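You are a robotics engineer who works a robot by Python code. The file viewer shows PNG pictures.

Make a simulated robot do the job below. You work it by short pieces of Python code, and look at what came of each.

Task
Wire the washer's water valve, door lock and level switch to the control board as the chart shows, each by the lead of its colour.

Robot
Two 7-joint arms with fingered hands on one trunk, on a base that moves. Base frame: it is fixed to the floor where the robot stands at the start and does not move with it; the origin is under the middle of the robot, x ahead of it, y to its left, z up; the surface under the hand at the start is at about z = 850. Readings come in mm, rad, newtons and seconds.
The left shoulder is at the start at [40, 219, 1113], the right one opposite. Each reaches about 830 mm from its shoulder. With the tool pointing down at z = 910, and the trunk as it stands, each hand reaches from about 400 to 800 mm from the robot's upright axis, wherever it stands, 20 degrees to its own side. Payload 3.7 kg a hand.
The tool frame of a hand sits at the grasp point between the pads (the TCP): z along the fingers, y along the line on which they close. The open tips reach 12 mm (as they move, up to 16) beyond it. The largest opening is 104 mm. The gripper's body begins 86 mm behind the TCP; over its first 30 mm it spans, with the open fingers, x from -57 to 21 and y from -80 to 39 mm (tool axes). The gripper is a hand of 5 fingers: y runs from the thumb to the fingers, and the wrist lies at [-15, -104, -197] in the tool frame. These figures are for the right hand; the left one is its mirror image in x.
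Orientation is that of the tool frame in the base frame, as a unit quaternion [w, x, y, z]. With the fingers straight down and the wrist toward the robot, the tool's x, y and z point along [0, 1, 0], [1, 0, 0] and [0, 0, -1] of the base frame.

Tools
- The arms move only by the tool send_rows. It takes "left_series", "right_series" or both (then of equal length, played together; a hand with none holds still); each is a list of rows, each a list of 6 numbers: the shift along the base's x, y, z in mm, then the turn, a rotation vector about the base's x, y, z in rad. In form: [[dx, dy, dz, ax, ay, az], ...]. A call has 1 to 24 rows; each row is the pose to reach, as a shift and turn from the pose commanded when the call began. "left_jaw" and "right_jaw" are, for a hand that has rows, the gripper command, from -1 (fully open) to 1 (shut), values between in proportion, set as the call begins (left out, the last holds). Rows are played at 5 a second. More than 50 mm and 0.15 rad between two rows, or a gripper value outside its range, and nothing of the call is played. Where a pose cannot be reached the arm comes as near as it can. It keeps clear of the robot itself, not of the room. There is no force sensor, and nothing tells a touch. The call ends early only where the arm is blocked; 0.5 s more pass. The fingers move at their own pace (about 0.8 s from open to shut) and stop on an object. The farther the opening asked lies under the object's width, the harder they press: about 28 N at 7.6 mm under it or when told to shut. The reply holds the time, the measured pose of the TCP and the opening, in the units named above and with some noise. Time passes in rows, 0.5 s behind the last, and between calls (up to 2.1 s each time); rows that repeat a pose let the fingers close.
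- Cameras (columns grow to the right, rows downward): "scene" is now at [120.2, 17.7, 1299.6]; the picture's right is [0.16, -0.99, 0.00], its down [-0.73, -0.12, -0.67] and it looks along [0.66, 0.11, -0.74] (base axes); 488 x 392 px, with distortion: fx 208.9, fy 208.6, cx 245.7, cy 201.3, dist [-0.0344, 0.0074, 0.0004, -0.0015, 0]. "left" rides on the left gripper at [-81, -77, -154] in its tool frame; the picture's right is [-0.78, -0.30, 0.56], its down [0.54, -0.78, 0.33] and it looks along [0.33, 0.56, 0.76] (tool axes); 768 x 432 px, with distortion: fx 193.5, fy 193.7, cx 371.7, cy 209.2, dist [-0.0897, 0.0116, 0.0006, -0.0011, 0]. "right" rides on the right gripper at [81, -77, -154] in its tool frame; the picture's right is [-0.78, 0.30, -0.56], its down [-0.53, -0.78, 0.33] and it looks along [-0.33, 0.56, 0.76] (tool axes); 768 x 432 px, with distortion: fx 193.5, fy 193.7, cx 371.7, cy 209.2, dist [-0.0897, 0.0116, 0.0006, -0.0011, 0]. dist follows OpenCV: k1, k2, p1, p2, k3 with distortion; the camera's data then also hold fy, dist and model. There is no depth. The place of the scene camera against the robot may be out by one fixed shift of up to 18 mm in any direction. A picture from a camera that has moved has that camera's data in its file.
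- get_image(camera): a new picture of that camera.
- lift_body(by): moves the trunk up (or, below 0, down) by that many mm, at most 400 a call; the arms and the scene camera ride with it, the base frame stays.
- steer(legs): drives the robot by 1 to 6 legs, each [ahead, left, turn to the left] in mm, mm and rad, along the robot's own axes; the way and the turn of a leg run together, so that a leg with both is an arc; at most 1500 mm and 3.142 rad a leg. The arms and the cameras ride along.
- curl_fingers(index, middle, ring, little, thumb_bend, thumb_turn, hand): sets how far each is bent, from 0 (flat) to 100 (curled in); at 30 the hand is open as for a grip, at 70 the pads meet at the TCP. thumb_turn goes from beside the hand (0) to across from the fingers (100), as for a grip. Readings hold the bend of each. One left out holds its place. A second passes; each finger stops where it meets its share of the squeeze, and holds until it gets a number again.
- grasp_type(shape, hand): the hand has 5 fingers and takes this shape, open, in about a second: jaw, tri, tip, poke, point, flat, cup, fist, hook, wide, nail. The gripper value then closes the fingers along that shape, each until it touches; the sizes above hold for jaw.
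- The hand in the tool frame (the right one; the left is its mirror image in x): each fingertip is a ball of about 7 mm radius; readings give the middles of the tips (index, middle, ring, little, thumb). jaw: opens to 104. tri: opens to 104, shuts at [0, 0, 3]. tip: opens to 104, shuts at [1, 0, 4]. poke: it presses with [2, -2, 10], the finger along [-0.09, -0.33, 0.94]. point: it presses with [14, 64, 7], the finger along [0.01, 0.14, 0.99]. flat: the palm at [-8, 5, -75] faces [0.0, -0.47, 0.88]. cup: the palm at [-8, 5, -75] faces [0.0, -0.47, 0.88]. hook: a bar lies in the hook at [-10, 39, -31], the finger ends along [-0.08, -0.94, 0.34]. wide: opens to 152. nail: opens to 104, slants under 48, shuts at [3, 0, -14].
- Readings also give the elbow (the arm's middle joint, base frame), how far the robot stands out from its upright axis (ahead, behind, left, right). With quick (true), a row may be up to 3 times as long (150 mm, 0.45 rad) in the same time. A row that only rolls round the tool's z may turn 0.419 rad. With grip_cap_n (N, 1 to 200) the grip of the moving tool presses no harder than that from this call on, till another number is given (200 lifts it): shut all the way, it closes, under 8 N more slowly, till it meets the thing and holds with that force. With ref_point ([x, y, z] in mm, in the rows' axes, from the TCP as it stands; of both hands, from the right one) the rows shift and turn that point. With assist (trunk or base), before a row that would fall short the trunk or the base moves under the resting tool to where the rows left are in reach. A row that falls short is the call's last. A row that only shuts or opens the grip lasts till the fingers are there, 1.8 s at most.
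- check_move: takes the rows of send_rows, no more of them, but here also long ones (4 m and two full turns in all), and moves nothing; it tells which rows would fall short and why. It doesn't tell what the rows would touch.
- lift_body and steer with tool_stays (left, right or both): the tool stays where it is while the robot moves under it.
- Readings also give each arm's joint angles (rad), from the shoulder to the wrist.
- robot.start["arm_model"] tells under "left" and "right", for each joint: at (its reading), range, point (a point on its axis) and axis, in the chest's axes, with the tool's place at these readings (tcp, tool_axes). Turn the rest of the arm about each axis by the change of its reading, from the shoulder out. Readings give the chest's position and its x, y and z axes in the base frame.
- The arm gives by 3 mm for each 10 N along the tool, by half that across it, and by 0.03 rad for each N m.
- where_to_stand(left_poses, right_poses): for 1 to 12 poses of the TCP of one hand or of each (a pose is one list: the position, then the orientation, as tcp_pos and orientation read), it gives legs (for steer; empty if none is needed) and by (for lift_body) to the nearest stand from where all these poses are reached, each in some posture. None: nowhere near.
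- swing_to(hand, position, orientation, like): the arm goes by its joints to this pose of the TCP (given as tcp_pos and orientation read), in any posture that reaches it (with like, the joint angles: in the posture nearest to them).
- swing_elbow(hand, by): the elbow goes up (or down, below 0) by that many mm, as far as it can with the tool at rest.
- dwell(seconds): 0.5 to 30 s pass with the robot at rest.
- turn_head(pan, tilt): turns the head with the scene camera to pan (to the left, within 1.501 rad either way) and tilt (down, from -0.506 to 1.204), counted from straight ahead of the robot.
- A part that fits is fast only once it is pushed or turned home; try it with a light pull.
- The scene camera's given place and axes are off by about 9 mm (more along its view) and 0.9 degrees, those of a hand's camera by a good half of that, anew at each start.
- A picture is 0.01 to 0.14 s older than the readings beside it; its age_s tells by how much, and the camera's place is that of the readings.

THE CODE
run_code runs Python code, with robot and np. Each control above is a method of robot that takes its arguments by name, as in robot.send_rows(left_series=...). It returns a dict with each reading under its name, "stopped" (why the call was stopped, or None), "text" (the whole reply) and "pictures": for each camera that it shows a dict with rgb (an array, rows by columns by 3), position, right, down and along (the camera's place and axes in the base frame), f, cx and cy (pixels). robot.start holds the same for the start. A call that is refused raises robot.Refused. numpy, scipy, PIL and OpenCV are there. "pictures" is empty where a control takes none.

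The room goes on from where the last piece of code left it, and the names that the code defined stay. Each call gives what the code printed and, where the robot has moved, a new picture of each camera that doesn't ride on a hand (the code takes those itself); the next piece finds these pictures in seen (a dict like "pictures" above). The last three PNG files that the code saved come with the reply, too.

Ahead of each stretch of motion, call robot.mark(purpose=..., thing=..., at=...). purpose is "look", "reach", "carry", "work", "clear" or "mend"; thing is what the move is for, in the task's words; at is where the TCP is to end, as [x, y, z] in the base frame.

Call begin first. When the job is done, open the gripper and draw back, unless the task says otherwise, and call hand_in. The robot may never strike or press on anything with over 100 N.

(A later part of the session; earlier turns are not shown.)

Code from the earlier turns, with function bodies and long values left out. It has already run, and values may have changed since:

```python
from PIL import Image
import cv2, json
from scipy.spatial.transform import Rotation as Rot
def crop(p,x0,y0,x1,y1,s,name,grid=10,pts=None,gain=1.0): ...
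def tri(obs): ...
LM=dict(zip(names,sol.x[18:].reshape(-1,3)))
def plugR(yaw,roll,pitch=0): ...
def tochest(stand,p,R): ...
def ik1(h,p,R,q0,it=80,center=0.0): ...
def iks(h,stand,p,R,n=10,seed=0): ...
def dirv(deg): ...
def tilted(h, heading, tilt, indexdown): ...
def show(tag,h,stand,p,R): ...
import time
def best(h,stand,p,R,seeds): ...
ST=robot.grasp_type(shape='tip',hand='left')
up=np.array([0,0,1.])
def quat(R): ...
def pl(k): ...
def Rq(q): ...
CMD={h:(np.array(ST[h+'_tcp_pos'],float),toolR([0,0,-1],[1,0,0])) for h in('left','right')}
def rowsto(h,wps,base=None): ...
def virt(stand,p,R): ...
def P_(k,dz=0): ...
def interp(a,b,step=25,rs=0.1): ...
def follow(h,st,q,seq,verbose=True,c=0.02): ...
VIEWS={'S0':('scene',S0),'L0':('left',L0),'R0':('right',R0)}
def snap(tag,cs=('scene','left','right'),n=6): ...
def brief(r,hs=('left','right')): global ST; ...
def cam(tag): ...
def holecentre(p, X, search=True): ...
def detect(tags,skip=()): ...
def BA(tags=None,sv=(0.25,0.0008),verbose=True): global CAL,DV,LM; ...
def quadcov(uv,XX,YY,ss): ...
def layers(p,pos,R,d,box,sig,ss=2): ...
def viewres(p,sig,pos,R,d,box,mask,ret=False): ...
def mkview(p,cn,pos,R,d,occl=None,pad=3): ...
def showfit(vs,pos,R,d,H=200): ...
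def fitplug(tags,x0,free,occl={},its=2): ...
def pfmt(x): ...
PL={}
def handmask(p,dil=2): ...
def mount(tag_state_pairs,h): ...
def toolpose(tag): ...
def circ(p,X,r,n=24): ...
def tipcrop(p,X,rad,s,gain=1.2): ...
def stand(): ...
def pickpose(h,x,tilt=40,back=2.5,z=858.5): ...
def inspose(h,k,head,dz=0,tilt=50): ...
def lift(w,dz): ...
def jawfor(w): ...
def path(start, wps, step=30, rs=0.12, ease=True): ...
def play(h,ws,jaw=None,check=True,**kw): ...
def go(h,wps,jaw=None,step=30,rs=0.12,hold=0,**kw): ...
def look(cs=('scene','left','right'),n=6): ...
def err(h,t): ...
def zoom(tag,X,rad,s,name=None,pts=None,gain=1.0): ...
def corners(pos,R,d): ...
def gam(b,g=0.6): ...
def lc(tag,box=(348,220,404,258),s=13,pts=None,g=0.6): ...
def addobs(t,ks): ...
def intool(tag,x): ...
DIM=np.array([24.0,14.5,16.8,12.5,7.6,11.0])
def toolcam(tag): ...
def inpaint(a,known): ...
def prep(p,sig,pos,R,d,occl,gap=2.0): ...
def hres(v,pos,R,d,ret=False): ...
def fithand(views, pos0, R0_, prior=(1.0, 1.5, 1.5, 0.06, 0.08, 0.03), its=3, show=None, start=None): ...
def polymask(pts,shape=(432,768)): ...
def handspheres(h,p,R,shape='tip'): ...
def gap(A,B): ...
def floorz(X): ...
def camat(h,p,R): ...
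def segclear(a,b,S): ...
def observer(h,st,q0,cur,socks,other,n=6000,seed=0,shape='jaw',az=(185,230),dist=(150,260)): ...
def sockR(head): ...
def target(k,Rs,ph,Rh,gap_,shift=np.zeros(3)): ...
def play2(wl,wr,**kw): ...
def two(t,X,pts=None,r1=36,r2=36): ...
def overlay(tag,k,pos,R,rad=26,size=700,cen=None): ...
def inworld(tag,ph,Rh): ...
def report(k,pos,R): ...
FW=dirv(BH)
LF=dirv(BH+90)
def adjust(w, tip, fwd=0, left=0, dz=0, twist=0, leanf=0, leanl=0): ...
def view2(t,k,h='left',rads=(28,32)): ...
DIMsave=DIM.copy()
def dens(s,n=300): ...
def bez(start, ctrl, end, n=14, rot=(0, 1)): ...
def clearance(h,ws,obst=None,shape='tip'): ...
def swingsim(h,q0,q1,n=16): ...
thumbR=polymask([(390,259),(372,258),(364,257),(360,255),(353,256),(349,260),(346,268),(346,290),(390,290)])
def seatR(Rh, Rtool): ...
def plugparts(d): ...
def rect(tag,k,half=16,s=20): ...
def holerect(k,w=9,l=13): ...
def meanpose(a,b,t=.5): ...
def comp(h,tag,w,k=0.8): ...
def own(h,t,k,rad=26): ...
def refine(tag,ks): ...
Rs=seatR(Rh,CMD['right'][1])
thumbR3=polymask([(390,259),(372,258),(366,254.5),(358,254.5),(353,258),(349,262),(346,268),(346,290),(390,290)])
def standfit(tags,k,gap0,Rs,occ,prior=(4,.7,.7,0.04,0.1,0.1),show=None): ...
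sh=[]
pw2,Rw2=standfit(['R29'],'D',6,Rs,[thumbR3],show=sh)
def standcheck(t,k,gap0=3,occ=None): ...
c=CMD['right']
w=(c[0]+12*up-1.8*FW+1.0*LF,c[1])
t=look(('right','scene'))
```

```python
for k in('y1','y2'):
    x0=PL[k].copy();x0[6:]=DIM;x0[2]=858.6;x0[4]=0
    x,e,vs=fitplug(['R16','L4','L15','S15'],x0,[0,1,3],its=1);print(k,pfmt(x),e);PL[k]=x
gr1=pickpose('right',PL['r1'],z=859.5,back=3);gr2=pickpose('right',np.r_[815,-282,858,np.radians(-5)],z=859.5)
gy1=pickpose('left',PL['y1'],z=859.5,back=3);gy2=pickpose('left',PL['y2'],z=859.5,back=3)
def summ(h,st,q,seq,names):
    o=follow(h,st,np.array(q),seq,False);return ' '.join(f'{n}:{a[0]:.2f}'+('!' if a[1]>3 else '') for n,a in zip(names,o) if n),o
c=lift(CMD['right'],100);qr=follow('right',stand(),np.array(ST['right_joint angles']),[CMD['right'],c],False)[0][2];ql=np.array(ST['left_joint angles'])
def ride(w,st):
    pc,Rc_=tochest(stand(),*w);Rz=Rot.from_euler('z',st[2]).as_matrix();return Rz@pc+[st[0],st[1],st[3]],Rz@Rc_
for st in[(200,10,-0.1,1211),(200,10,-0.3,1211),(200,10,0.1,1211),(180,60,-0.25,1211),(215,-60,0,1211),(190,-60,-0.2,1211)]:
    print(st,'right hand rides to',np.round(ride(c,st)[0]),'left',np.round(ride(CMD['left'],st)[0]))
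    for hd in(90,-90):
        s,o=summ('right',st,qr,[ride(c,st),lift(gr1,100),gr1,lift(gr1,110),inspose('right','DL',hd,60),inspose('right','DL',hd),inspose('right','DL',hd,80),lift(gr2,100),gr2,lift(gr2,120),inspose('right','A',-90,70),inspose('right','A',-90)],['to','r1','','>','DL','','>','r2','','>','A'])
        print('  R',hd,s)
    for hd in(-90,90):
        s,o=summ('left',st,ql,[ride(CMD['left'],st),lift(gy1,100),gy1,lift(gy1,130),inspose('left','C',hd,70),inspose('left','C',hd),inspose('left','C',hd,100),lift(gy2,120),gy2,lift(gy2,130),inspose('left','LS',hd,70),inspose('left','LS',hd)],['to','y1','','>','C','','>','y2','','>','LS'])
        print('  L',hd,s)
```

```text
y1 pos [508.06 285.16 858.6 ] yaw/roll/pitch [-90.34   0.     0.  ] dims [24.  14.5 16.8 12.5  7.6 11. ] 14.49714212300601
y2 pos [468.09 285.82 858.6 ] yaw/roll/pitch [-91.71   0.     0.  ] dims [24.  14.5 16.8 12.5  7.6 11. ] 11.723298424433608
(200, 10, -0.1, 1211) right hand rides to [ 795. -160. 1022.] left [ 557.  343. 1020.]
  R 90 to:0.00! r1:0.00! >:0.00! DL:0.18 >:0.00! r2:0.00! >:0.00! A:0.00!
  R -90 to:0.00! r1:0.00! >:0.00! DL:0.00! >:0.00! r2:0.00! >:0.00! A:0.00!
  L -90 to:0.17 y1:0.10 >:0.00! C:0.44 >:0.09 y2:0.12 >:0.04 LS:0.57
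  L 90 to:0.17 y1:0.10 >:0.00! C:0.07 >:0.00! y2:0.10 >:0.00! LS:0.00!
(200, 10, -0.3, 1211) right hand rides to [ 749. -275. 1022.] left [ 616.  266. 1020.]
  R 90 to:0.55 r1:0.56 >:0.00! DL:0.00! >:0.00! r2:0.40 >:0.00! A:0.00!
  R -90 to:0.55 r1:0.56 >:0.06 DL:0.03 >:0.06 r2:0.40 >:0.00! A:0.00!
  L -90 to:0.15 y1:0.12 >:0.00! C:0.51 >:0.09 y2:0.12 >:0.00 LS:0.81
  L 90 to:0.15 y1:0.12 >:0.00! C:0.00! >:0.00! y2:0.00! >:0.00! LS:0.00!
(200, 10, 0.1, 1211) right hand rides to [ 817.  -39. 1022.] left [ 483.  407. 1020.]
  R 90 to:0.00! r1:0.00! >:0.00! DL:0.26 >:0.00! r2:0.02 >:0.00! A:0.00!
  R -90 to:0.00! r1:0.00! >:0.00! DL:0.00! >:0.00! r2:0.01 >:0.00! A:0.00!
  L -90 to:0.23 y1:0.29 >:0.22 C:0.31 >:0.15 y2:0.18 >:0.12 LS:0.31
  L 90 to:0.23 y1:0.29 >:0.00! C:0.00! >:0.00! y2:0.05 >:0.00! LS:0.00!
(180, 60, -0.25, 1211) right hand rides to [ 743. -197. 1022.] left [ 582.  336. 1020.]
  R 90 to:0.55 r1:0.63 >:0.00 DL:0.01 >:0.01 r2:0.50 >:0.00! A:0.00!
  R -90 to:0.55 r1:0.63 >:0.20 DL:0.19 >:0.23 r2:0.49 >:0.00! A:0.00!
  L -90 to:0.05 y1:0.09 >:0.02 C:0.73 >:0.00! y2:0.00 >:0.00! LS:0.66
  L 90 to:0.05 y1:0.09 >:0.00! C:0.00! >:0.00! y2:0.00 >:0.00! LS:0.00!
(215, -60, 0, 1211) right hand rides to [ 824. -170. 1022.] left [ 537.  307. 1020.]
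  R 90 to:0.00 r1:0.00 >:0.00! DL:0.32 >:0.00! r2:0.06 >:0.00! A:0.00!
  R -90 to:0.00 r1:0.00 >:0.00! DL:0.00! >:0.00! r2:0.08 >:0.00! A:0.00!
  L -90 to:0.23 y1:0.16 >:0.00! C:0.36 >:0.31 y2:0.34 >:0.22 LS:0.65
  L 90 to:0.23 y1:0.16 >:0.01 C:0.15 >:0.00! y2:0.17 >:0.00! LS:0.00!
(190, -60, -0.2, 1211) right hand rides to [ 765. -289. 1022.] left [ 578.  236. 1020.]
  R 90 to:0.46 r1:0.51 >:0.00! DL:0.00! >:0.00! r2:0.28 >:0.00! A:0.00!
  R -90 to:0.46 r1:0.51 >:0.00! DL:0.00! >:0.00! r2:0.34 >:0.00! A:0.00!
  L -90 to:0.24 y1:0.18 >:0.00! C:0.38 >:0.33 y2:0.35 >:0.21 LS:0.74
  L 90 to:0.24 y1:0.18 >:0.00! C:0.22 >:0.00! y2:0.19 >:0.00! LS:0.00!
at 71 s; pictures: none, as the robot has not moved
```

```python
def options(h,st,g,k,heads,n=14):
    out=[]
    for m,q_,e in iks(h,st,*g,n=n):
        if m<0.12:continue
        for hd in heads:
            o=follow(h,st,q_,[g,lift(g,110),inspose(h,k,hd,60),inspose(h,k,hd)],False)
            mm=min([m]+[a[0] if a[1]<3 else -1 for a in o])
            if mm>0.08:out.append((round(mm,2),hd,np.round(q_,1).tolist(),np.round(o[-1][2],1).tolist()))
    return sorted(out,reverse=True)
t0=time.time()
for st in[(200,10,-0.1,1211),(200,10,0.15,1211),(180,60,-0.2,1211),(220,-80,0.2,1211)]:
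    print(st)
    for o in options('right',st,gr1,'DL',(90,-90)):print('   r1',o)
    for o in options('right',st,gr2,'A',(90,-90,0)):print('   r2',o)
print(time.time()-t0)
```

```text
(200, 10, -0.1, 1211)
   r1 (np.float64(0.24), 90, [1.5, 0.5, -2.2, 1.5, -2.6, 1.1, -0.1], [1.4, 0.4, -1.8, 1.3, -0.6, 1.5, 0.1])
   r1 (np.float64(0.11), -90, [1.5, 0.5, -2.2, 1.5, -2.6, 1.1, -0.1], [1.7, -0.3, -2.2, 1.9, -2.1, 1.9, -1.5])
   r2 (np.float64(0.33), 0, [1.4, 0.4, -2.1, 1.3, -2.4, 1.4, -0.0], [0.7, 0.3, -1.1, 1.8, -2.5, 0.9, 2.2])
(200, 10, 0.15, 1211)
   r1 (np.float64(0.14), 90, [1.5, 0.8, -2.2, 1.7, -2.7, 1.3, -0.0], [1.3, 0.8, -1.7, 1.6, -0.7, 1.4, 0.2])
   r1 (np.float64(0.14), -90, [1.5, 0.8, -2.2, 1.7, -2.7, 1.3, -0.0], [1.8, -0.2, -2.3, 2.0, -1.9, 1.8, -1.3])
   r2 (np.float64(0.32), 90, [1.4, 0.7, -2.1, 1.6, -2.5, 1.5, 0.1], [1.4, 0.2, -1.7, 0.8, -0.6, 1.6, 0.1])
   r2 (np.float64(0.22), 0, [1.4, 0.7, -2.1, 1.6, -2.5, 1.5, 0.1], [0.4, 0.4, -0.8, 2.0, -2.6, 1.0, 2.2])
   r2 (np.float64(0.14), -90, [1.4, 0.7, -2.1, 1.6, -2.5, 1.5, 0.1], [1.5, -0.3, -2.1, 1.3, -2.2, 1.8, -1.9])
(180, 60, -0.2, 1211)
   r1 (np.float64(0.26), 90, [1.5, 0.4, -2.2, 1.3, -2.6, 1.0, -0.3], [1.5, 0.3, -1.9, 1.0, -0.6, 1.7, -0.1])
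   r1 (np.float64(0.2), -90, [1.5, 0.4, -2.2, 1.3, -2.6, 1.0, -0.3], [1.7, -0.2, -2.2, 1.9, -2.3, 1.8, -1.6])
   r2 (np.float64(0.43), 0, [1.4, 0.3, -2.1, 1.0, -2.4, 1.2, -0.2], [0.9, 0.3, -1.2, 1.8, -2.3, 0.7, 2.1])
(220, -80, 0.2, 1211)
   r1 (np.float64(0.24), 90, [1.5, 0.7, -2.2, 1.8, -2.6, 1.5, 0.1], [1.2, 0.7, -1.6, 1.6, -0.8, 1.3, 0.4])
   r2 (np.float64(0.3), 90, [1.5, 0.6, -2.1, 1.6, -2.4, 1.6, 0.3], [1.3, 0.1, -1.7, 0.8, -0.6, 1.5, 0.2])
   r2 (np.float64(0.14), 0, [1.5, 0.5, -2.2, 1.6, 0.8, -1.6, -2.8], [0.9, 0.4, -1.4, 1.9, 0.3, -0.9, -0.2])
23.17363929748535
at 71 s; pictures: none, as the robot has not moved
```

```python
c=CMD['right'];c0=lift(c,-2)
u1=(c0[0]+[0,0,35]-4*LF,c0[1]);u2=(c0[0]+[0,0,120]-25*LF-35*FW,c0[1])
robot.mark(purpose='clear',thing='blue plug in socket D',at=[float(v) for v in u2[0]])
play('right',[c0,c0,c0]+path(c0,[u1],step=12,ease=False)+path(u1,[u2],step=26),jaw=jawfor(27))
t=look()
NS=(205,0,0.12,1211)
def unride(w,st):
    pc,Rc_=tochest(st,*w);s=stand();Rz=Rot.from_euler('z',s[2]).as_matrix();return Rz@pc+[s[0],s[1],s[3]],Rz@Rc_
pre=unride(lift(gr1,170),NS)
qb=ik1('right',*tochest(stand(),*pre),np.array([1.6,0.8,-2.2,1.7,-2.6,1.3,0.0]),60,0.03);print(qb[:3]);qb=qb[0]
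ws=swingsim('right',np.array(ST['right_joint angles']),qb)
OBST=[np.r_[LM[k]+[0,0,z],r] for k in('WV','D') for z,r in((16,16),(45,25))]
print(np.round([w[0] for w in ws]).tolist());print(clearance('right',ws))
crop(VIEWS['S'+t][1],215,150,400,280,7,'a.png');crop(VIEWS['R'+t][1],0,0,768,432,2,'b.png',grid=50);
```

```text
t 73.3 stopped None base [130.6, 189.5, -0.239] chest [134.8, 190.1, 1211.4]
right [667.1, -93.5, 1040.1] [0.154, -0.1, 0.981, 0.06] w 26.2 q [1.398, 0.52, -1.122, 0.955, 1.991, -1.525, -1.7] tips [0.3, 21.3, 4.1] [-0.8, -22.2, 2.8]
(array([ 1.76,  0.95, -1.94,  1.95, -2.46,  1.49, -0.38]), np.float64(3.6046939945737667e-13), np.float64(0.40508440290094505))
[[665.0, -92.0, 1042.0], [710.0, -147.0, 1029.0], [752.0, -201.0, 1047.0], [787.0, -239.0, 1092.0], [812.0, -251.0, 1152.0], [823.0, -231.0, 1212.0], [819.0, -184.0, 1256.0], [800.0, -123.0, 1273.0], [771.0, -62.0, 1257.0], [734.0, -18.0, 1212.0], [697.0, -1.0, 1149.0], [664.0, -17.0, 1083.0], [639.0, -61.0, 1029.0], [623.0, -125.0, 999.0], [613.0, -194.0, 1000.0], [606.0, -255.0, 1032.0]]
[(125, 68), (111, 74), (127, 113), (169, 160), (215, 201), (231, 222), (279, 229), (272, 221), (265, 200), (234, 170), (186, 125), (138, 82), (97, 57), (77, 75), (81, 122), (116, 183)]
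at 73 s; pictures: scene, a.png, b.png
```

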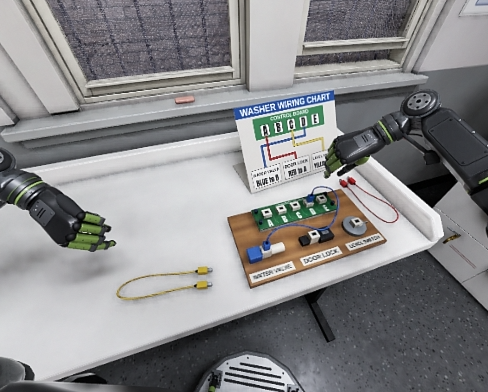

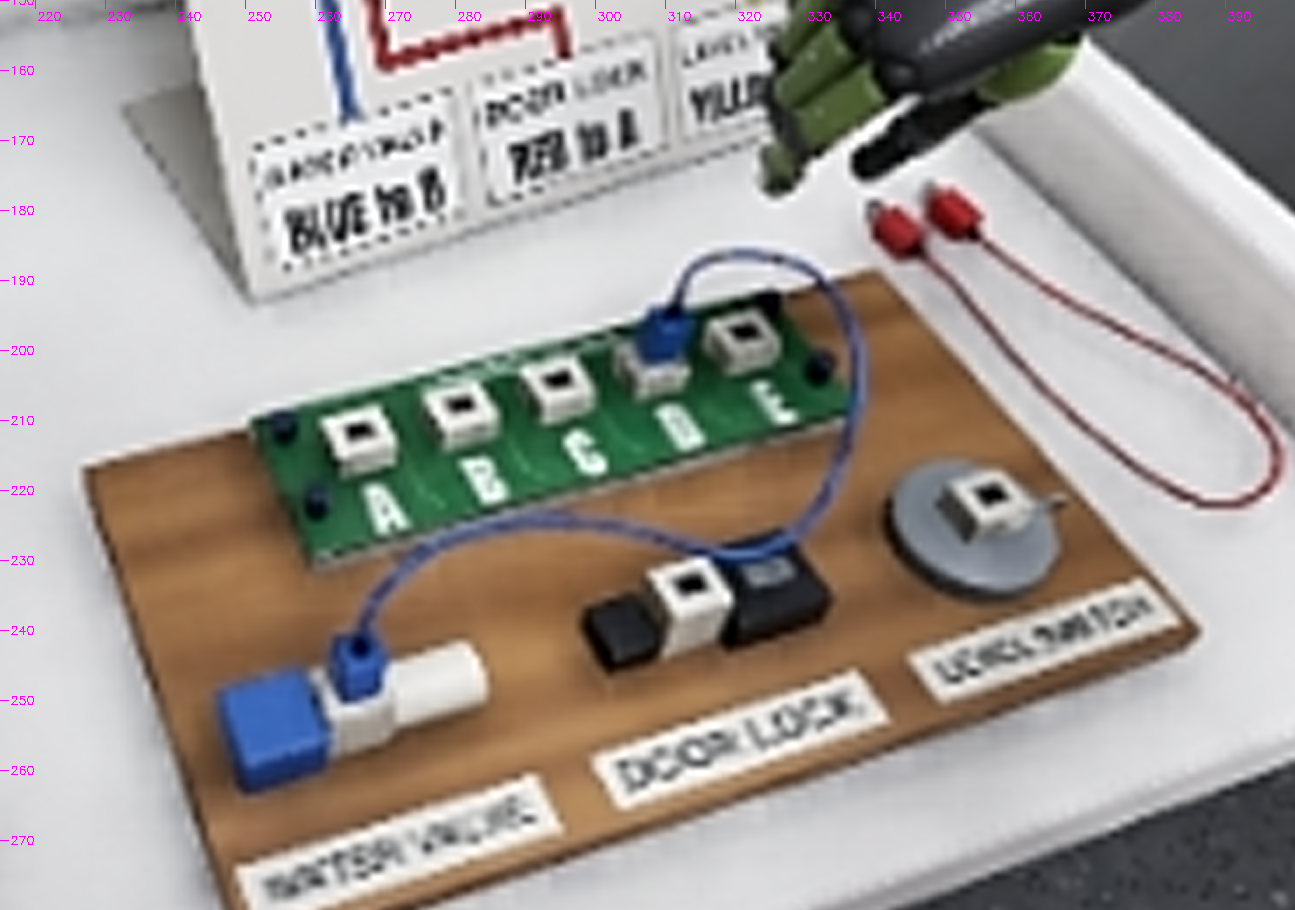

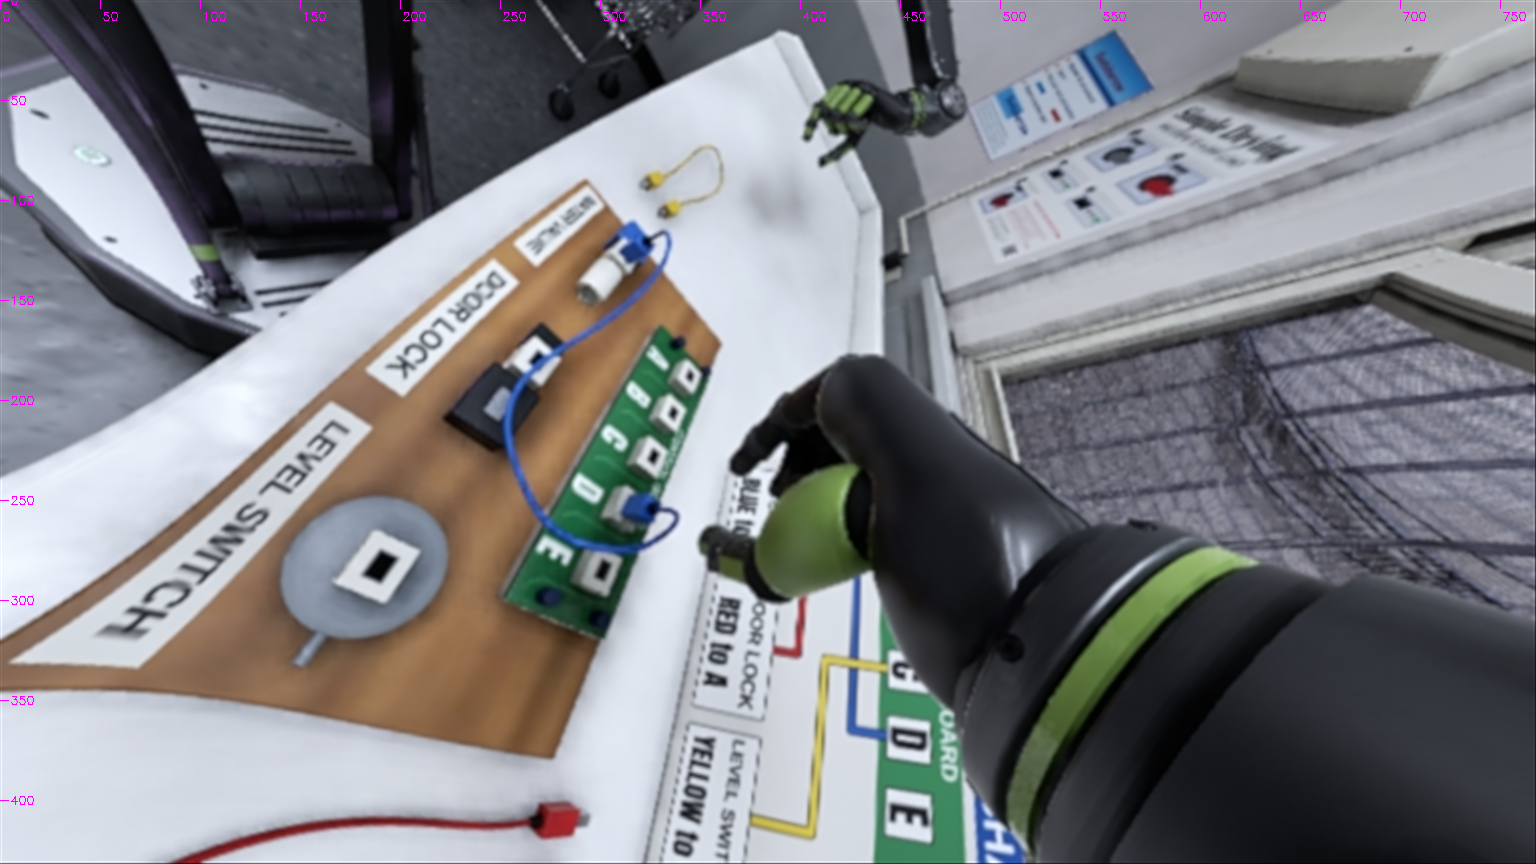

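```python
def rollpath(a,b,sign):
    # a to b with the roll about the tool's z taken in the given sense
    Rm=a[1]@Rot.from_euler('z',sign*np.pi/2).as_matrix();Rm2=b[1]@Rot.from_euler('z',-sign*np.pi/2).as_matrix()
    return [a,((a[0]+b[0])/2,Rot.from_matrix([Rm,Rm2]).mean().as_matrix()),b]
qr=np.array(ST['right_joint angles']);c=CMD['right'];t0=time.time()
for st in[(205,0,0.12,1211),(200,10,-0.1,1211),(180,60,-0.2,1211),(165,110,-0.25,1211),(170,80,0,1211)]:
  for sg in(1,-1):
    o=follow('right',st,qr,rollpath(ride(c,st),lift(gr1,110),sg)+[gr1],False);m=min(a[0] if a[1]<3 else -1 for a in o)
    if m<0.03:print(st,sg,'no');continue
    q1=o[-1][2];s=f'{st} {sg} r1 {m:.2f} {np.round(q1,1)}'
    for k,g,hds in(('DL',gr1,(90,-90)),('A',gr2,(90,-90,0))):
        for hd in hds:
            o=follow('right',st,q1,[gr1,g,lift(g,110),inspose('right',k,hd,60),inspose('right',k,hd)],False);m=min(a[0] if a[1]<3 else -1 for a in o)
            s+=f'\n     {k}{hd} {m:.2f} {np.round(o[-1][2],1)}'
    print(s)
```

```text
(205, 0, 0.12, 1211) 1 r1 0.36 [ 0.3  0.3 -0.2  1.7 -0.3 -1.3  1.9]
     DL90 -1.00 [ 1.9 -0.4  2.6  1.6 -2.  -1.7  2. ]
     DL-90 0.04 [-0.  -0.3 -0.8  2.  -1.3 -1.7 -0.1]
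     A90 -1.00 [ 1.6 -0.4  2.6  0.8 -1.9 -1.9  2.6]
     A-90 -1.00 [ 0.6 -0.4 -1.   1.3 -0.8 -1.9  0.3]
     A0 -1.00 [ 0.6 -0.4  0.2  2.2 -0.8 -2.   3. ]
(205, 0, 0.12, 1211) -1 no
(200, 10, -0.1, 1211) 1 r1 0.45 [ 0.5  0.3 -0.6  1.5 -0.3 -1.3  2. ]
     DL90 -1.00 [ 1.8 -0.4  2.6  1.3 -2.1 -1.8  2.1]
     DL-90 0.02 [ 0.1 -0.3 -1.   1.9 -1.1 -1.7 -0.1]
     A90 -1.00 [ 1.4 -0.2 -2.1  0.4  2.8 -1.8  3. ]
     A-90 -1.00 [ 1.  -0.4 -1.6  1.1  0.1 -1.9  0.7]
     A0 -1.00 [ 0.6 -0.4  0.1  2.1 -0.9 -2.   3. ]
(200, 10, -0.1, 1211) -1 no
(180, 60, -0.2, 1211) 1 r1 0.55 [ 0.7  0.3 -0.7  1.3 -0.1 -1.1  2. ]
     DL90 0.00 [ 1.6  0.2 -2.2  1.   2.8 -1.6  2.9]
     DL-90 0.20 [ 1.7 -0.2 -2.2  1.9  0.9 -1.8  1.5]
     A90 -1.00 [ 1.4 -0.2 -2.   0.4  2.8 -1.8  3. ]
     A-90 0.01 [ 1.1 -0.4 -1.6  1.1  0.1 -1.8  0.7]
     A0 -1.00 [ 0.7 -0.4  0.3  2.1 -0.9 -2.   3. ]
(180, 60, -0.2, 1211) -1 no
(165, 110, -0.25, 1211) 1 r1 0.54 [ 0.8  0.3 -0.7  1.1 -0.1 -1.   1.9]
     DL90 0.06 [ 1.5  0.2 -2.1  0.8  2.7 -1.8  2.9]
     DL-90 0.26 [ 1.7 -0.1 -2.2  1.9  0.7 -1.8  1.4]
     A90 -1.00 [ 1.4 -0.3 -2.1  0.1  2.8 -2.   2.9]
     A-90 0.11 [ 1.1 -0.3 -1.6  1.2  0.1 -1.8  0.7]
     A0 -1.00 [ 0.8 -0.4  0.3  2.  -0.9 -2.   3. ]
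(165, 110, -0.25, 1211) -1 no
(170, 80, 0, 1211) 1 r1 0.55 [ 0.5  0.5 -0.4  1.4 -0.1 -1.2  1.9]
     DL90 0.00 [ 1.7  0.5 -2.3  1.3  2.8 -1.5  2.9]
     DL-90 0.14 [ 0.1 -0.1 -0.7  2.  -1.  -1.7 -0.2]
     A90 -1.00 [ 1.4 -0.3  2.3  0.3 -1.7 -2.   2.7]
     A-90 0.08 [ 0.6 -0.2 -1.   1.4 -0.7 -1.8  0.2]
     A0 -1.00 [ 0.7 -0.4  0.4  2.3 -0.8 -2.   3. ]
(170, 80, 0, 1211) -1 no
at 73 s; pictures: none, as the robot has not moved
```

```python
def drive(st,thing,at):
    s=stand();th=st[2]-s[2];d=Rot.from_euler('z',-s[2]-th/2).as_matrix()@[st[0]-s[0],st[1]-s[1],0]/np.sinc(th/2/np.pi)
    rel={h:tochest(s,*CMD[h]) for h in CMD}
    robot.mark(purpose='reach',thing=thing,at=[float(v) for v in at])
    brief(robot.steer(legs=[[float(d[0]),float(d[1]),float(th)]]))
    t=look()
    for h in CMD:
        p,R=toolpose(h[0].upper()+t);CMD[h]=((p+ST[h+'_tcp_pos'])/2,R)
    return t
t=drive((168,105,-0.2),'red lead, first plug',gr1[0])
refine('R'+t,['A','B','C','E','LS']);refine('S'+t,['A','B','C','DL','LS'])
for k in('r1','r2'):
    x0=PL[k].copy()
    x,e,vs=fitplug(['R'+t,'R33','S'+t,'S33'],x0,[0,1,3],its=2);print(k,pfmt(x),e,len(vs));PL[k]=x
    if k=='r1':Image.fromarray(showfit(vs,x[:3],plugR(*x[3:6]),x[6:],260)).save('a.png')
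crop(VIEWS['R'+t][1],0,0,768,432,2,'b.png',grid=50);
gr1=pickpose('right',PL['r1'],z=859.8,back=3)
c=CMD['right'];wp=rollpath(c,lift(gr1,120),1);wp[1]=(wp[1][0]+[0,0,20],wp[1][1])
ws=path(c,wp[1:]+[lift(gr1,60),lift(gr1,25)],step=30,rs=0.145);print(len(ws),clearance('right',ws))
print(robot.check_move(right_series=rowsto('right',ws[1::2]+[gr1]))['text'])
```

```text
t 75.0 stopped None base [166.5, 109.0, -0.207] chest [172.5, 106.4, 1211.7]
left [559.0, 403.9, 1020.9] [0.144, 0.835, -0.461, 0.263] w 29.8 q [0.595, 1.71, -0.764, 1.806, 2.51, -1.456, -2.583] tips [0.4, 22.1, 4.5] [0.1, -23.0, 3.4]
right [715.4, -155.8, 1039.8] [0.152, -0.119, 0.979, 0.064] w 26.3 q [1.396, 0.52, -1.124, 0.958, 1.993, -1.525, -1.7] tips [0.3, 21.3, 4.1] [-0.8, -22.2, 2.8]
R34 A shift 2.06 [-0.2  -0.89]
R34 B shift 1.89 [-0.13 -0.88]
R34 C shift 1.87 [-0.04 -0.95]
R34 E shift 1.54 [ 0.03 -0.98]
R34 LS shift 1.67 [ 0.44 -1.39]
dv [-0.03  0.8  -0.53] [-2.49  0.52 -0.59] res px [ 0.17  0.07  0.1   0.02  0.03  0.04 -0.   -0.09 -0.18  0.13]
S34 A shift 0.57 [0.04 0.15]
S34 B shift 0.48 [-0.01  0.12]
S34 C shift 0.5 [-0.01  0.12]
S34 DL shift 0.56 [0.15 0.14]
S34 LS shift 0.54 [0.16 0.12]
dv [-0.02 -0.06  0.09] [ 0.52 -0.2   0.2 ] res px [ 0.01 -0.02  0.07  0.    0.07 -0.   -0.08 -0.01 -0.07 -0.01]
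r1 pos [ 812.75 -247.36  858.5 ] yaw/roll/pitch [18.15  0.    0.  ] dims [24.  14.5 16.8 12.5  7.6 11. ] 17.294607800522552 4
r2 pos [ 825.62 -286.15  858.5 ] yaw/roll/pitch [19.81  0.    0.  ] dims [24.  14.5 16.8 12.5  7.6 11. ] 19.652630834794248 3
26 [(122, 92), (120, 96), (118, 100), (117, 105), (115, 110), (114, 115), (113, 121), (111, 127), (110, 131), (109, 134), (108, 136), (105, 138), (100, 140), (108, 141), (104, 141), (117, 141), (114, 140), (111, 140), (109, 140), (106, 141), (109, 144), (121, 147), (95, 132), (66, 114), (36, 97), (26, 92)]
every row is in reach
right fingertips at the last pose, as now bent (base frame): [[816.0, -268.0, 859.0], [771.0, -257.0, 892.0], [753.0, -260.0, 888.0], [741.0, -263.0, 887.0], [802.0, -228.0, 860.0]]
at 75 s; pictures: scene, a.png, b.png
```

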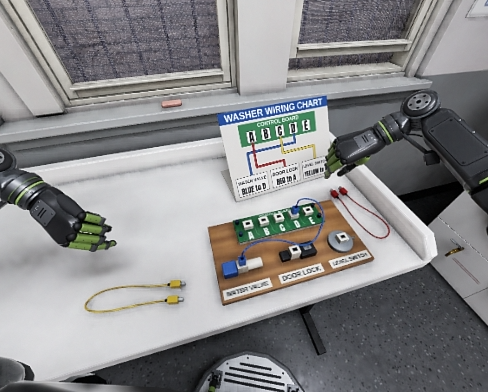

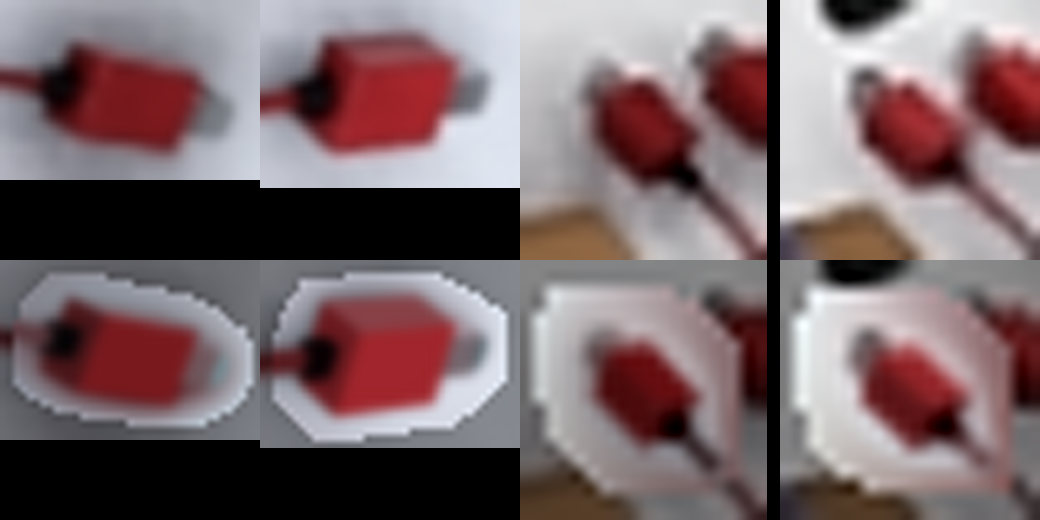

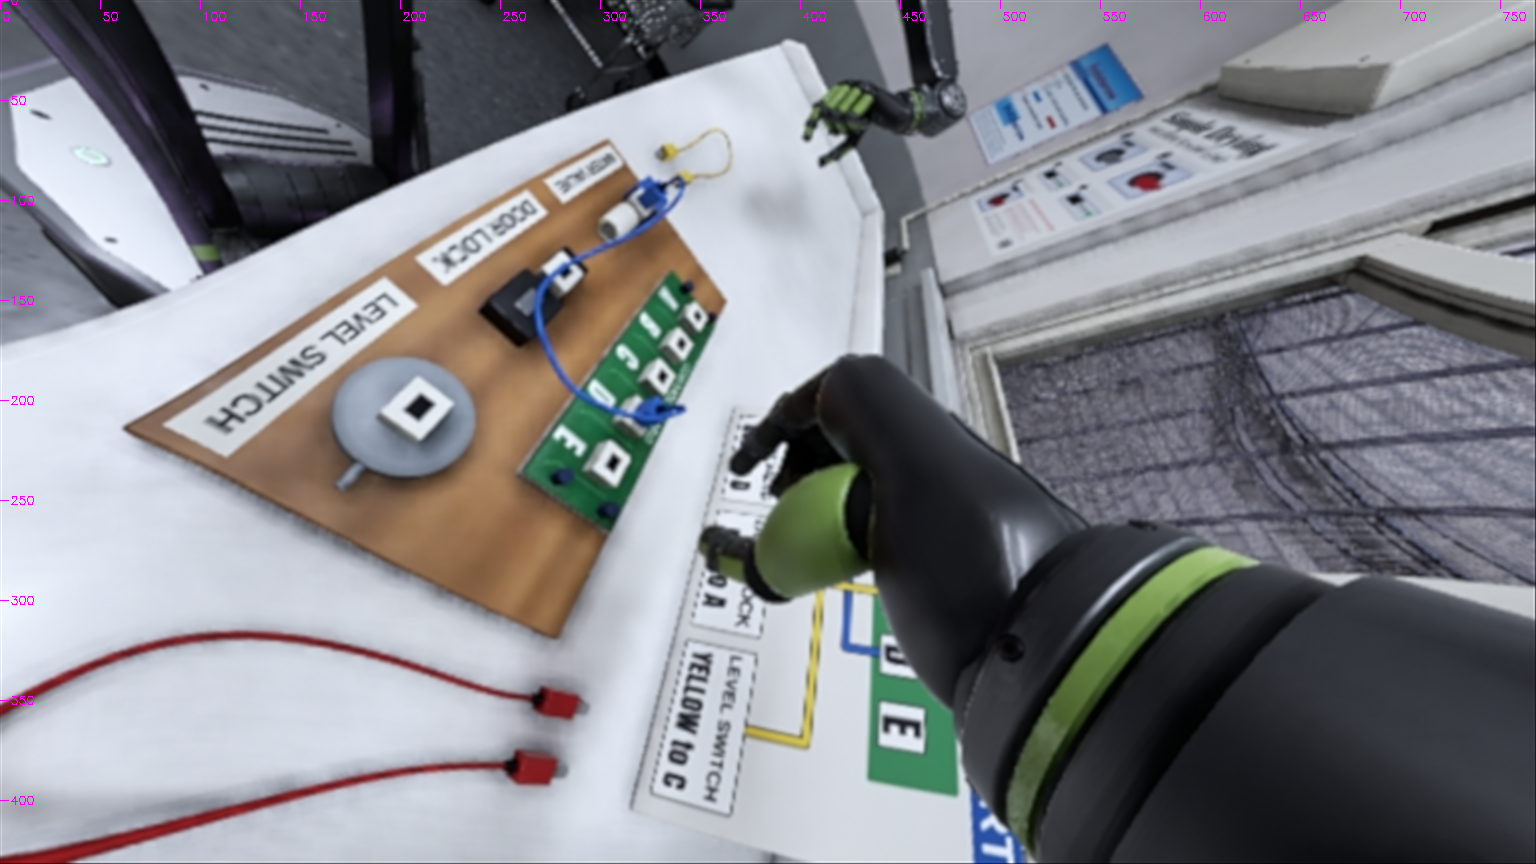

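```python
def chartgap(h,ws):
    n_=np.array([0.946,0.325,0]);a=np.array([800,118,850]);nn=np.array([n_[0]*0.866,n_[1]*0.866,-0.5])
    out=[]
    for w in ws:
        S=handspheres(h,*w);out.append(round(float((-(S[:,:3]-a)@nn-S[:,3]).min())))
    return out
print(chartgap('right',ws))
assert min(chartgap('right',ws))>30
ws=path(c,wp[1:]+[lift(gr1,60),lift(gr1,25)],step=34,rs=0.148,ease=False)
robot.mark(purpose='reach',thing='red lead, first plug',at=[float(v) for v in gr1[0]])
play('right',ws,jaw=jawfor(25))
t=look();pa,Ra=err('right',t)
x=PL['r1'];C=corners(x[:3],plugR(x[3],0),DIM)
Image.fromarray(np.hstack([zoom('R'+t,x[:3],40,9,pts=C),zoom('S'+t,x[:3],24,15,pts=C)])).save('a.png');crop(VIEWS['R'+t][1],0,0,768,432,2,'b.png',grid=50);
```

```text
[229, 225, 222, 218, 215, 211, 208, 205, 202, 199, 196, 192, 188, 184, 180, 176, 172, 168, 164, 160, 157, 153, 139, 124, 110, 105]
t 81.0 stopped None base [166.4, 109.2, -0.207] chest [171.1, 108.4, 1212.4]
right [804.2, -251.3, 890.0] [-0.054, 0.928, 0.15, 0.338] w 24.4 q [0.782, 0.4, -0.749, 1.267, 0.03, -1.105, 1.932] tips [0.5, 20.3, 4.3] [0.4, -20.7, 2.4]
actual-cmd [-1.94  1.32  2.73] rot(mrad) [-1.62  2.99  3.21]
at 81 s; pictures: scene, a.png, b.png
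```

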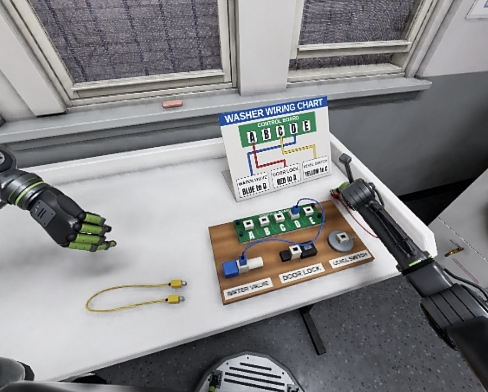

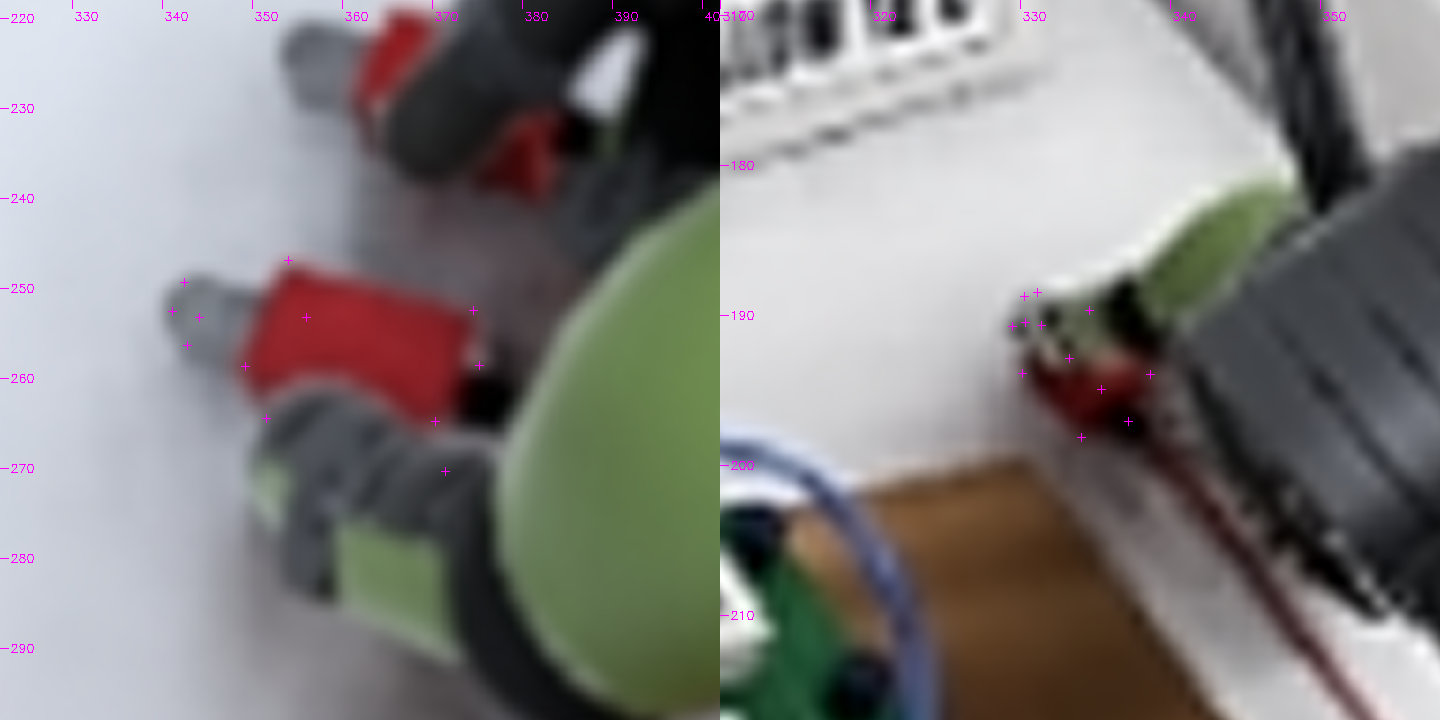

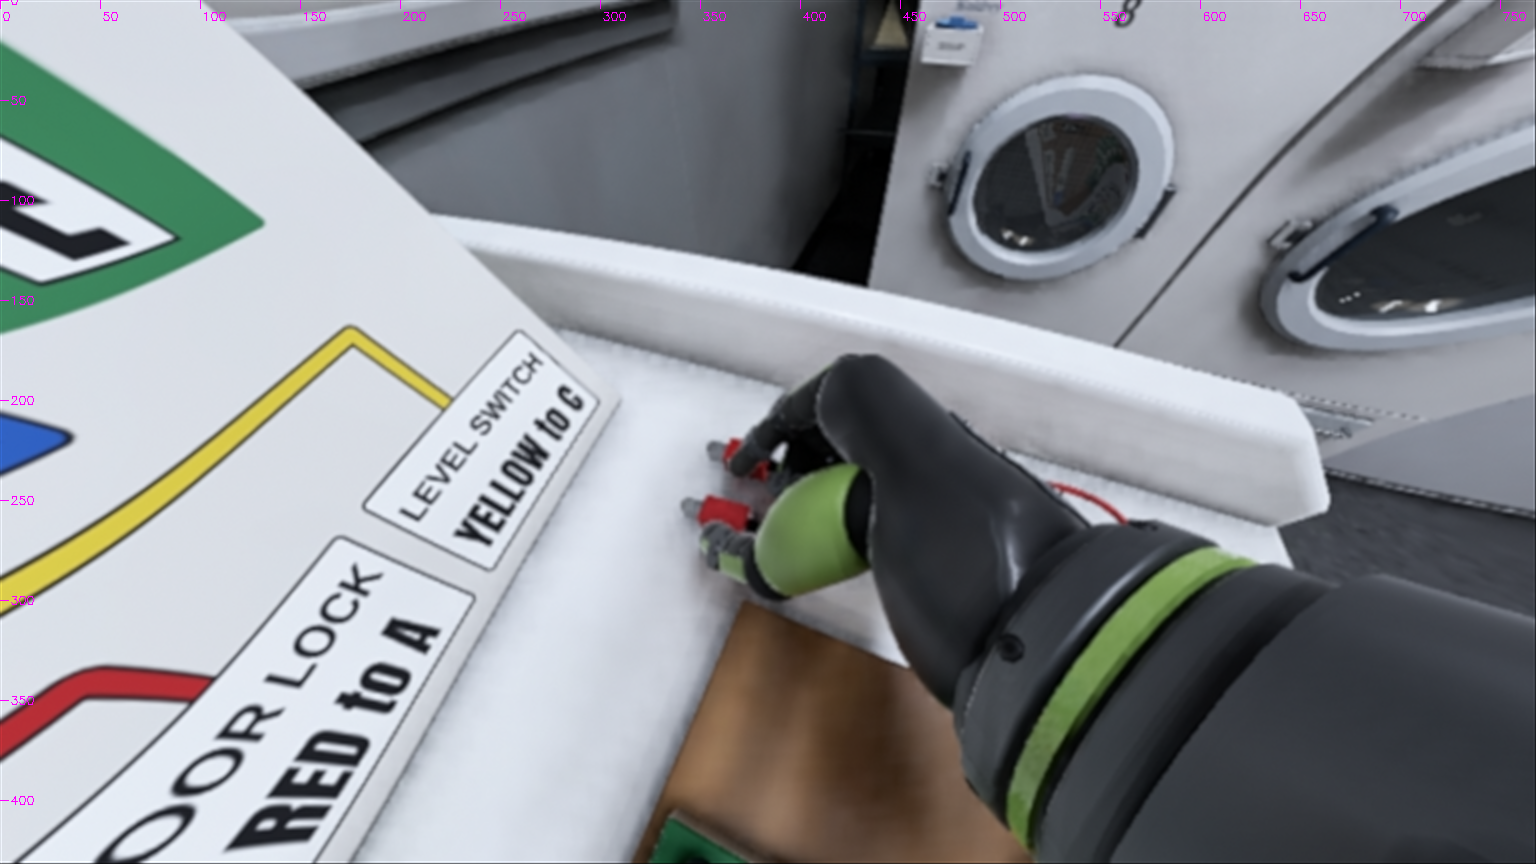

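```python
def handmask2(p,dil=1):
    a=p['rgb'];m=((a[...,1]>a[...,2]+12)&(a[...,1]>a[...,0]+6))|((a.max(2)<100)&(np.abs(a[...,2]-a[...,0])<22))
    n_,lab,st,_=cv2.connectedComponentsWithStats(m.astype(np.uint8));m=np.isin(lab,[i for i in range(1,n_) if st[i,4]>150])
    return cv2.dilate(m.astype(np.uint8),np.ones((2*dil+1,2*dil+1),np.uint8))>0
x,e,vs=fitplug(['R35','R33'],PL['r1'],[0,1,3],{'R35':handmask2(VIEWS['R35'][1])},its=1);print(pfmt(x),e);PL['r1']=x
gr1=pickpose('right',x,z=859.6,back=3)
tgt=comp('right','R35',gr1,0.8)
go('right',[tgt],step=10)
t0_=look(('right',));pa,Ra=err('right',t0_);print('to goal',gr1[0]-pa,ST['right_tcp_pos']-gr1[0])
C=corners(x[:3],plugR(x[3],0),DIM);zoom('R'+t0_,x[:3],40,12,'a.png',pts=C);
```

```text
pos [ 812.98 -246.97  858.5 ] yaw/roll/pitch [17.77  0.    0.  ] dims [24.  14.5 16.8 12.5  7.6 11. ] 8.808048956672458
t 82.1 stopped None base [166.4, 109.2, -0.207] chest [168.7, 108.4, 1212.2]
right [807.6, -251.6, 862.9] [-0.053, 0.928, 0.146, 0.338] w 24.4 q [0.775, 0.379, -0.778, 1.182, 0.0, -1.035, 1.979] tips [0.5, 20.3, 4.3] [0.4, -20.7, 2.4]
actual-cmd [-2.5   0.86  2.5 ] rot(mrad) [-4.01  3.37  3.6 ]
to goal [ 0.94  0.2  -0.32] [-0.32 -1.74  1.64]
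at 82 s; pictures: scene, a.png
```

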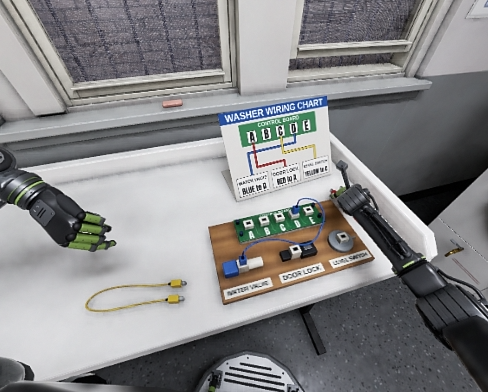

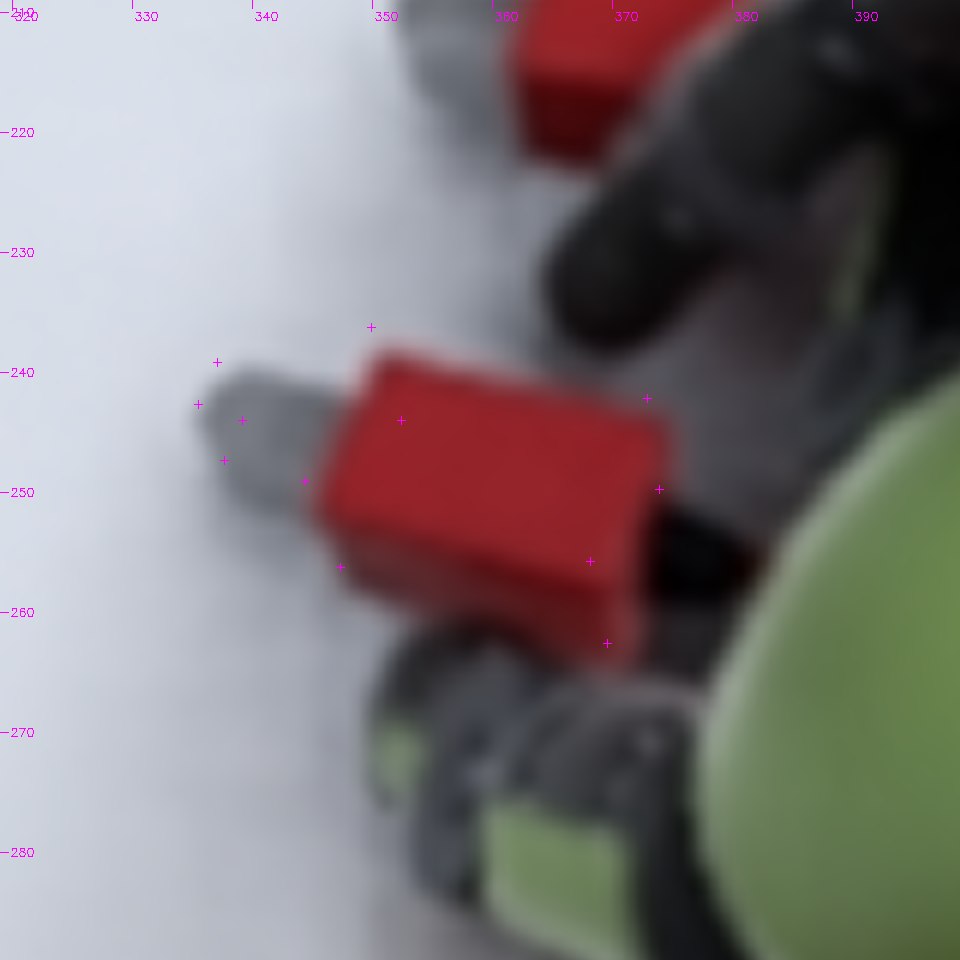

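```python
w=(CMD['right'][0]+0.8*dirv(108)+0.4*dirv(18),CMD['right'][1])
play('right',[w,w,w,w],jaw=1.0)
t=look(('right',));err('right',t)
p6,R6=intool('R'+t0_,PL['r1']);print(p6);sh=[]
for t_ in(t0_,t):
    ph,Rh=fithand([(toolcam('R'+t_),1.0,thumbR)],p6,R6,prior=(2,2,0.8,0.06,0.06,0.06),show=sh);print(t_,ph,'tip',ph+Rh[:,0]*24.5,Rh[:,0])
Image.fromarray(np.hstack(sh)).save('b.png');phc,Rhc=ph,Rh
# blue cord in 3D from two scene and right views
def cordpx(tag,box):
    a=VIEWS[tag][1]['rgb'];m=(a[...,2]-a[...,0]>35);k=np.zeros_like(m);k[box[1]:box[3],box[0]:box[2]]=1;return np.argwhere(m&k)[:,::-1].astype(float)
sS=np.array([(215+u/7,150+v/7) for u,v in[(372,610),(410,560),(470,527),(540,519),(620,532),(690,549),(750,553),(800,530),(835,470),(855,400),(860,340),(835,285),(790,260),(740,253),(695,265),(680,300)]])
sR=dens(np.array([(u/2,v/2) for u,v in[(655,238),(667,236),(660,265),(630,305),(580,338),(535,365),(513,405),(510,450),(530,500),(570,535),(610,549),(650,543),(674,522),(668,510)]]),400)
CORD=[]
for i,uv in enumerate(sS):
    cand=[tri([(cam('S33'),*uv),(cam('R33'),*w)]) for w in sR]
    cand=[c_ for c_ in cand if 866<c_[0][2]<985];b=min(cand,key=lambda r:np.abs(r[1][1]).sum());CORD.append(b[0])
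CORD=np.array(CORD);print(np.round(CORD).tolist())
OBST=[np.r_[LM[k]+[0,0,16],16] for k in('WV','D')]+[np.r_[c_,3] for c_ in CORD]
Rn=inspose('right','DL',-90)[1];Rs=seatR(R6,Rn);hv=target('DL',Rs,ph,R6,30);print(np.degrees(Rot.from_matrix(hv[1]@Rn.T).as_rotvec()))
c=CMD['right'];c1=lift(c,25)
ws=path(c,[c1],step=13,ease=False)+path(c1,bez(c1,[c[0]+[-10,-10,190],[640,-150,1060],hv[0]+[-5,0,80]],hv,24,(0.1,0.9)),step=34,rs=0.14)
print(len(ws),clearance('right',ws),clearance('right',[target('DL',Rs,ph,R6,-12)]))
print(robot.check_move(right_series=rowsto('right',ws[1::2]+[target('DL',Rs,ph,R6,-22)]))['text'])
```

```text
t 83.4 stopped None base [166.4, 109.2, -0.207] chest [168.8, 108.6, 1212.2]
right [808.7, -251.0, 861.1] [-0.053, 0.929, 0.147, 0.337] w 7.6 q [0.777, 0.375, -0.778, 1.176, 0.0, -1.033, 1.979] tips [1.4, 10.7, 3.9] [1.4, -14.2, 2.7]
actual-cmd [-1.84  0.69  2.72] rot(mrad) [-2.48  4.97  4.57]
[ 3.13 -1.1   6.63]
shift [-1.6   1.89  0.94] rot deg [-1.88 -0.25  0.88] sd [0.25 0.33 0.67] [1.22 1.29 0.64] rms 0.37
36 [ 2.51 -2.98  4.87] tip [21.37 -3.34 20.51] [ 0.77 -0.01  0.64]
shift [-2.24  0.42  1.67] rot deg [-0.12 -1.81  1.48] sd [0.26 0.33 0.64] [1.12 1.34 0.71] rms 0.51
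37 [ 2.49 -1.52  3.91] tip [21.77 -2.12 19.02] [ 0.79 -0.02  0.62]
[[541.0, 102.0, 947.0], [561.0, 84.0, 947.0], [560.0, 63.0, 965.0], [567.0, 34.0, 959.0], [572.0, -2.0, 939.0], [571.0, -34.0, 925.0], [577.0, -65.0, 910.0], [580.0, -84.0, 921.0], [569.0, -79.0, 974.0], [631.0, -123.0, 939.0], [650.0, -127.0, 956.0], [670.0, -119.0, 970.0], [685.0, -104.0, 972.0], [691.0, -84.0, 972.0], [704.0, -72.0, 954.0], [719.0, -78.0, 916.0]]
[-0.11  0.04  0.13]
21 [(11, 36), (24, 44), (40, 55), (72, 77), (83, 94), (87, 94), (85, 87), (96, 80), (104, 72), (109, 63), (113, 55), (115, 53), (116, 55), (115, 58), (113, 61), (110, 47), (104, 35), (96, 27), (84, 22), (57, 26), (45, 25)] [(3, -1)]
every row is in reach
right fingertips at the last pose, as now bent (base frame): [[580.0, -36.0, 906.0], [559.0, -4.0, 950.0], [556.0, -9.0, 967.0], [557.0, -11.0, 979.0], [557.0, -41.0, 907.0]]
at 83 s; pictures: scene, b.png
```

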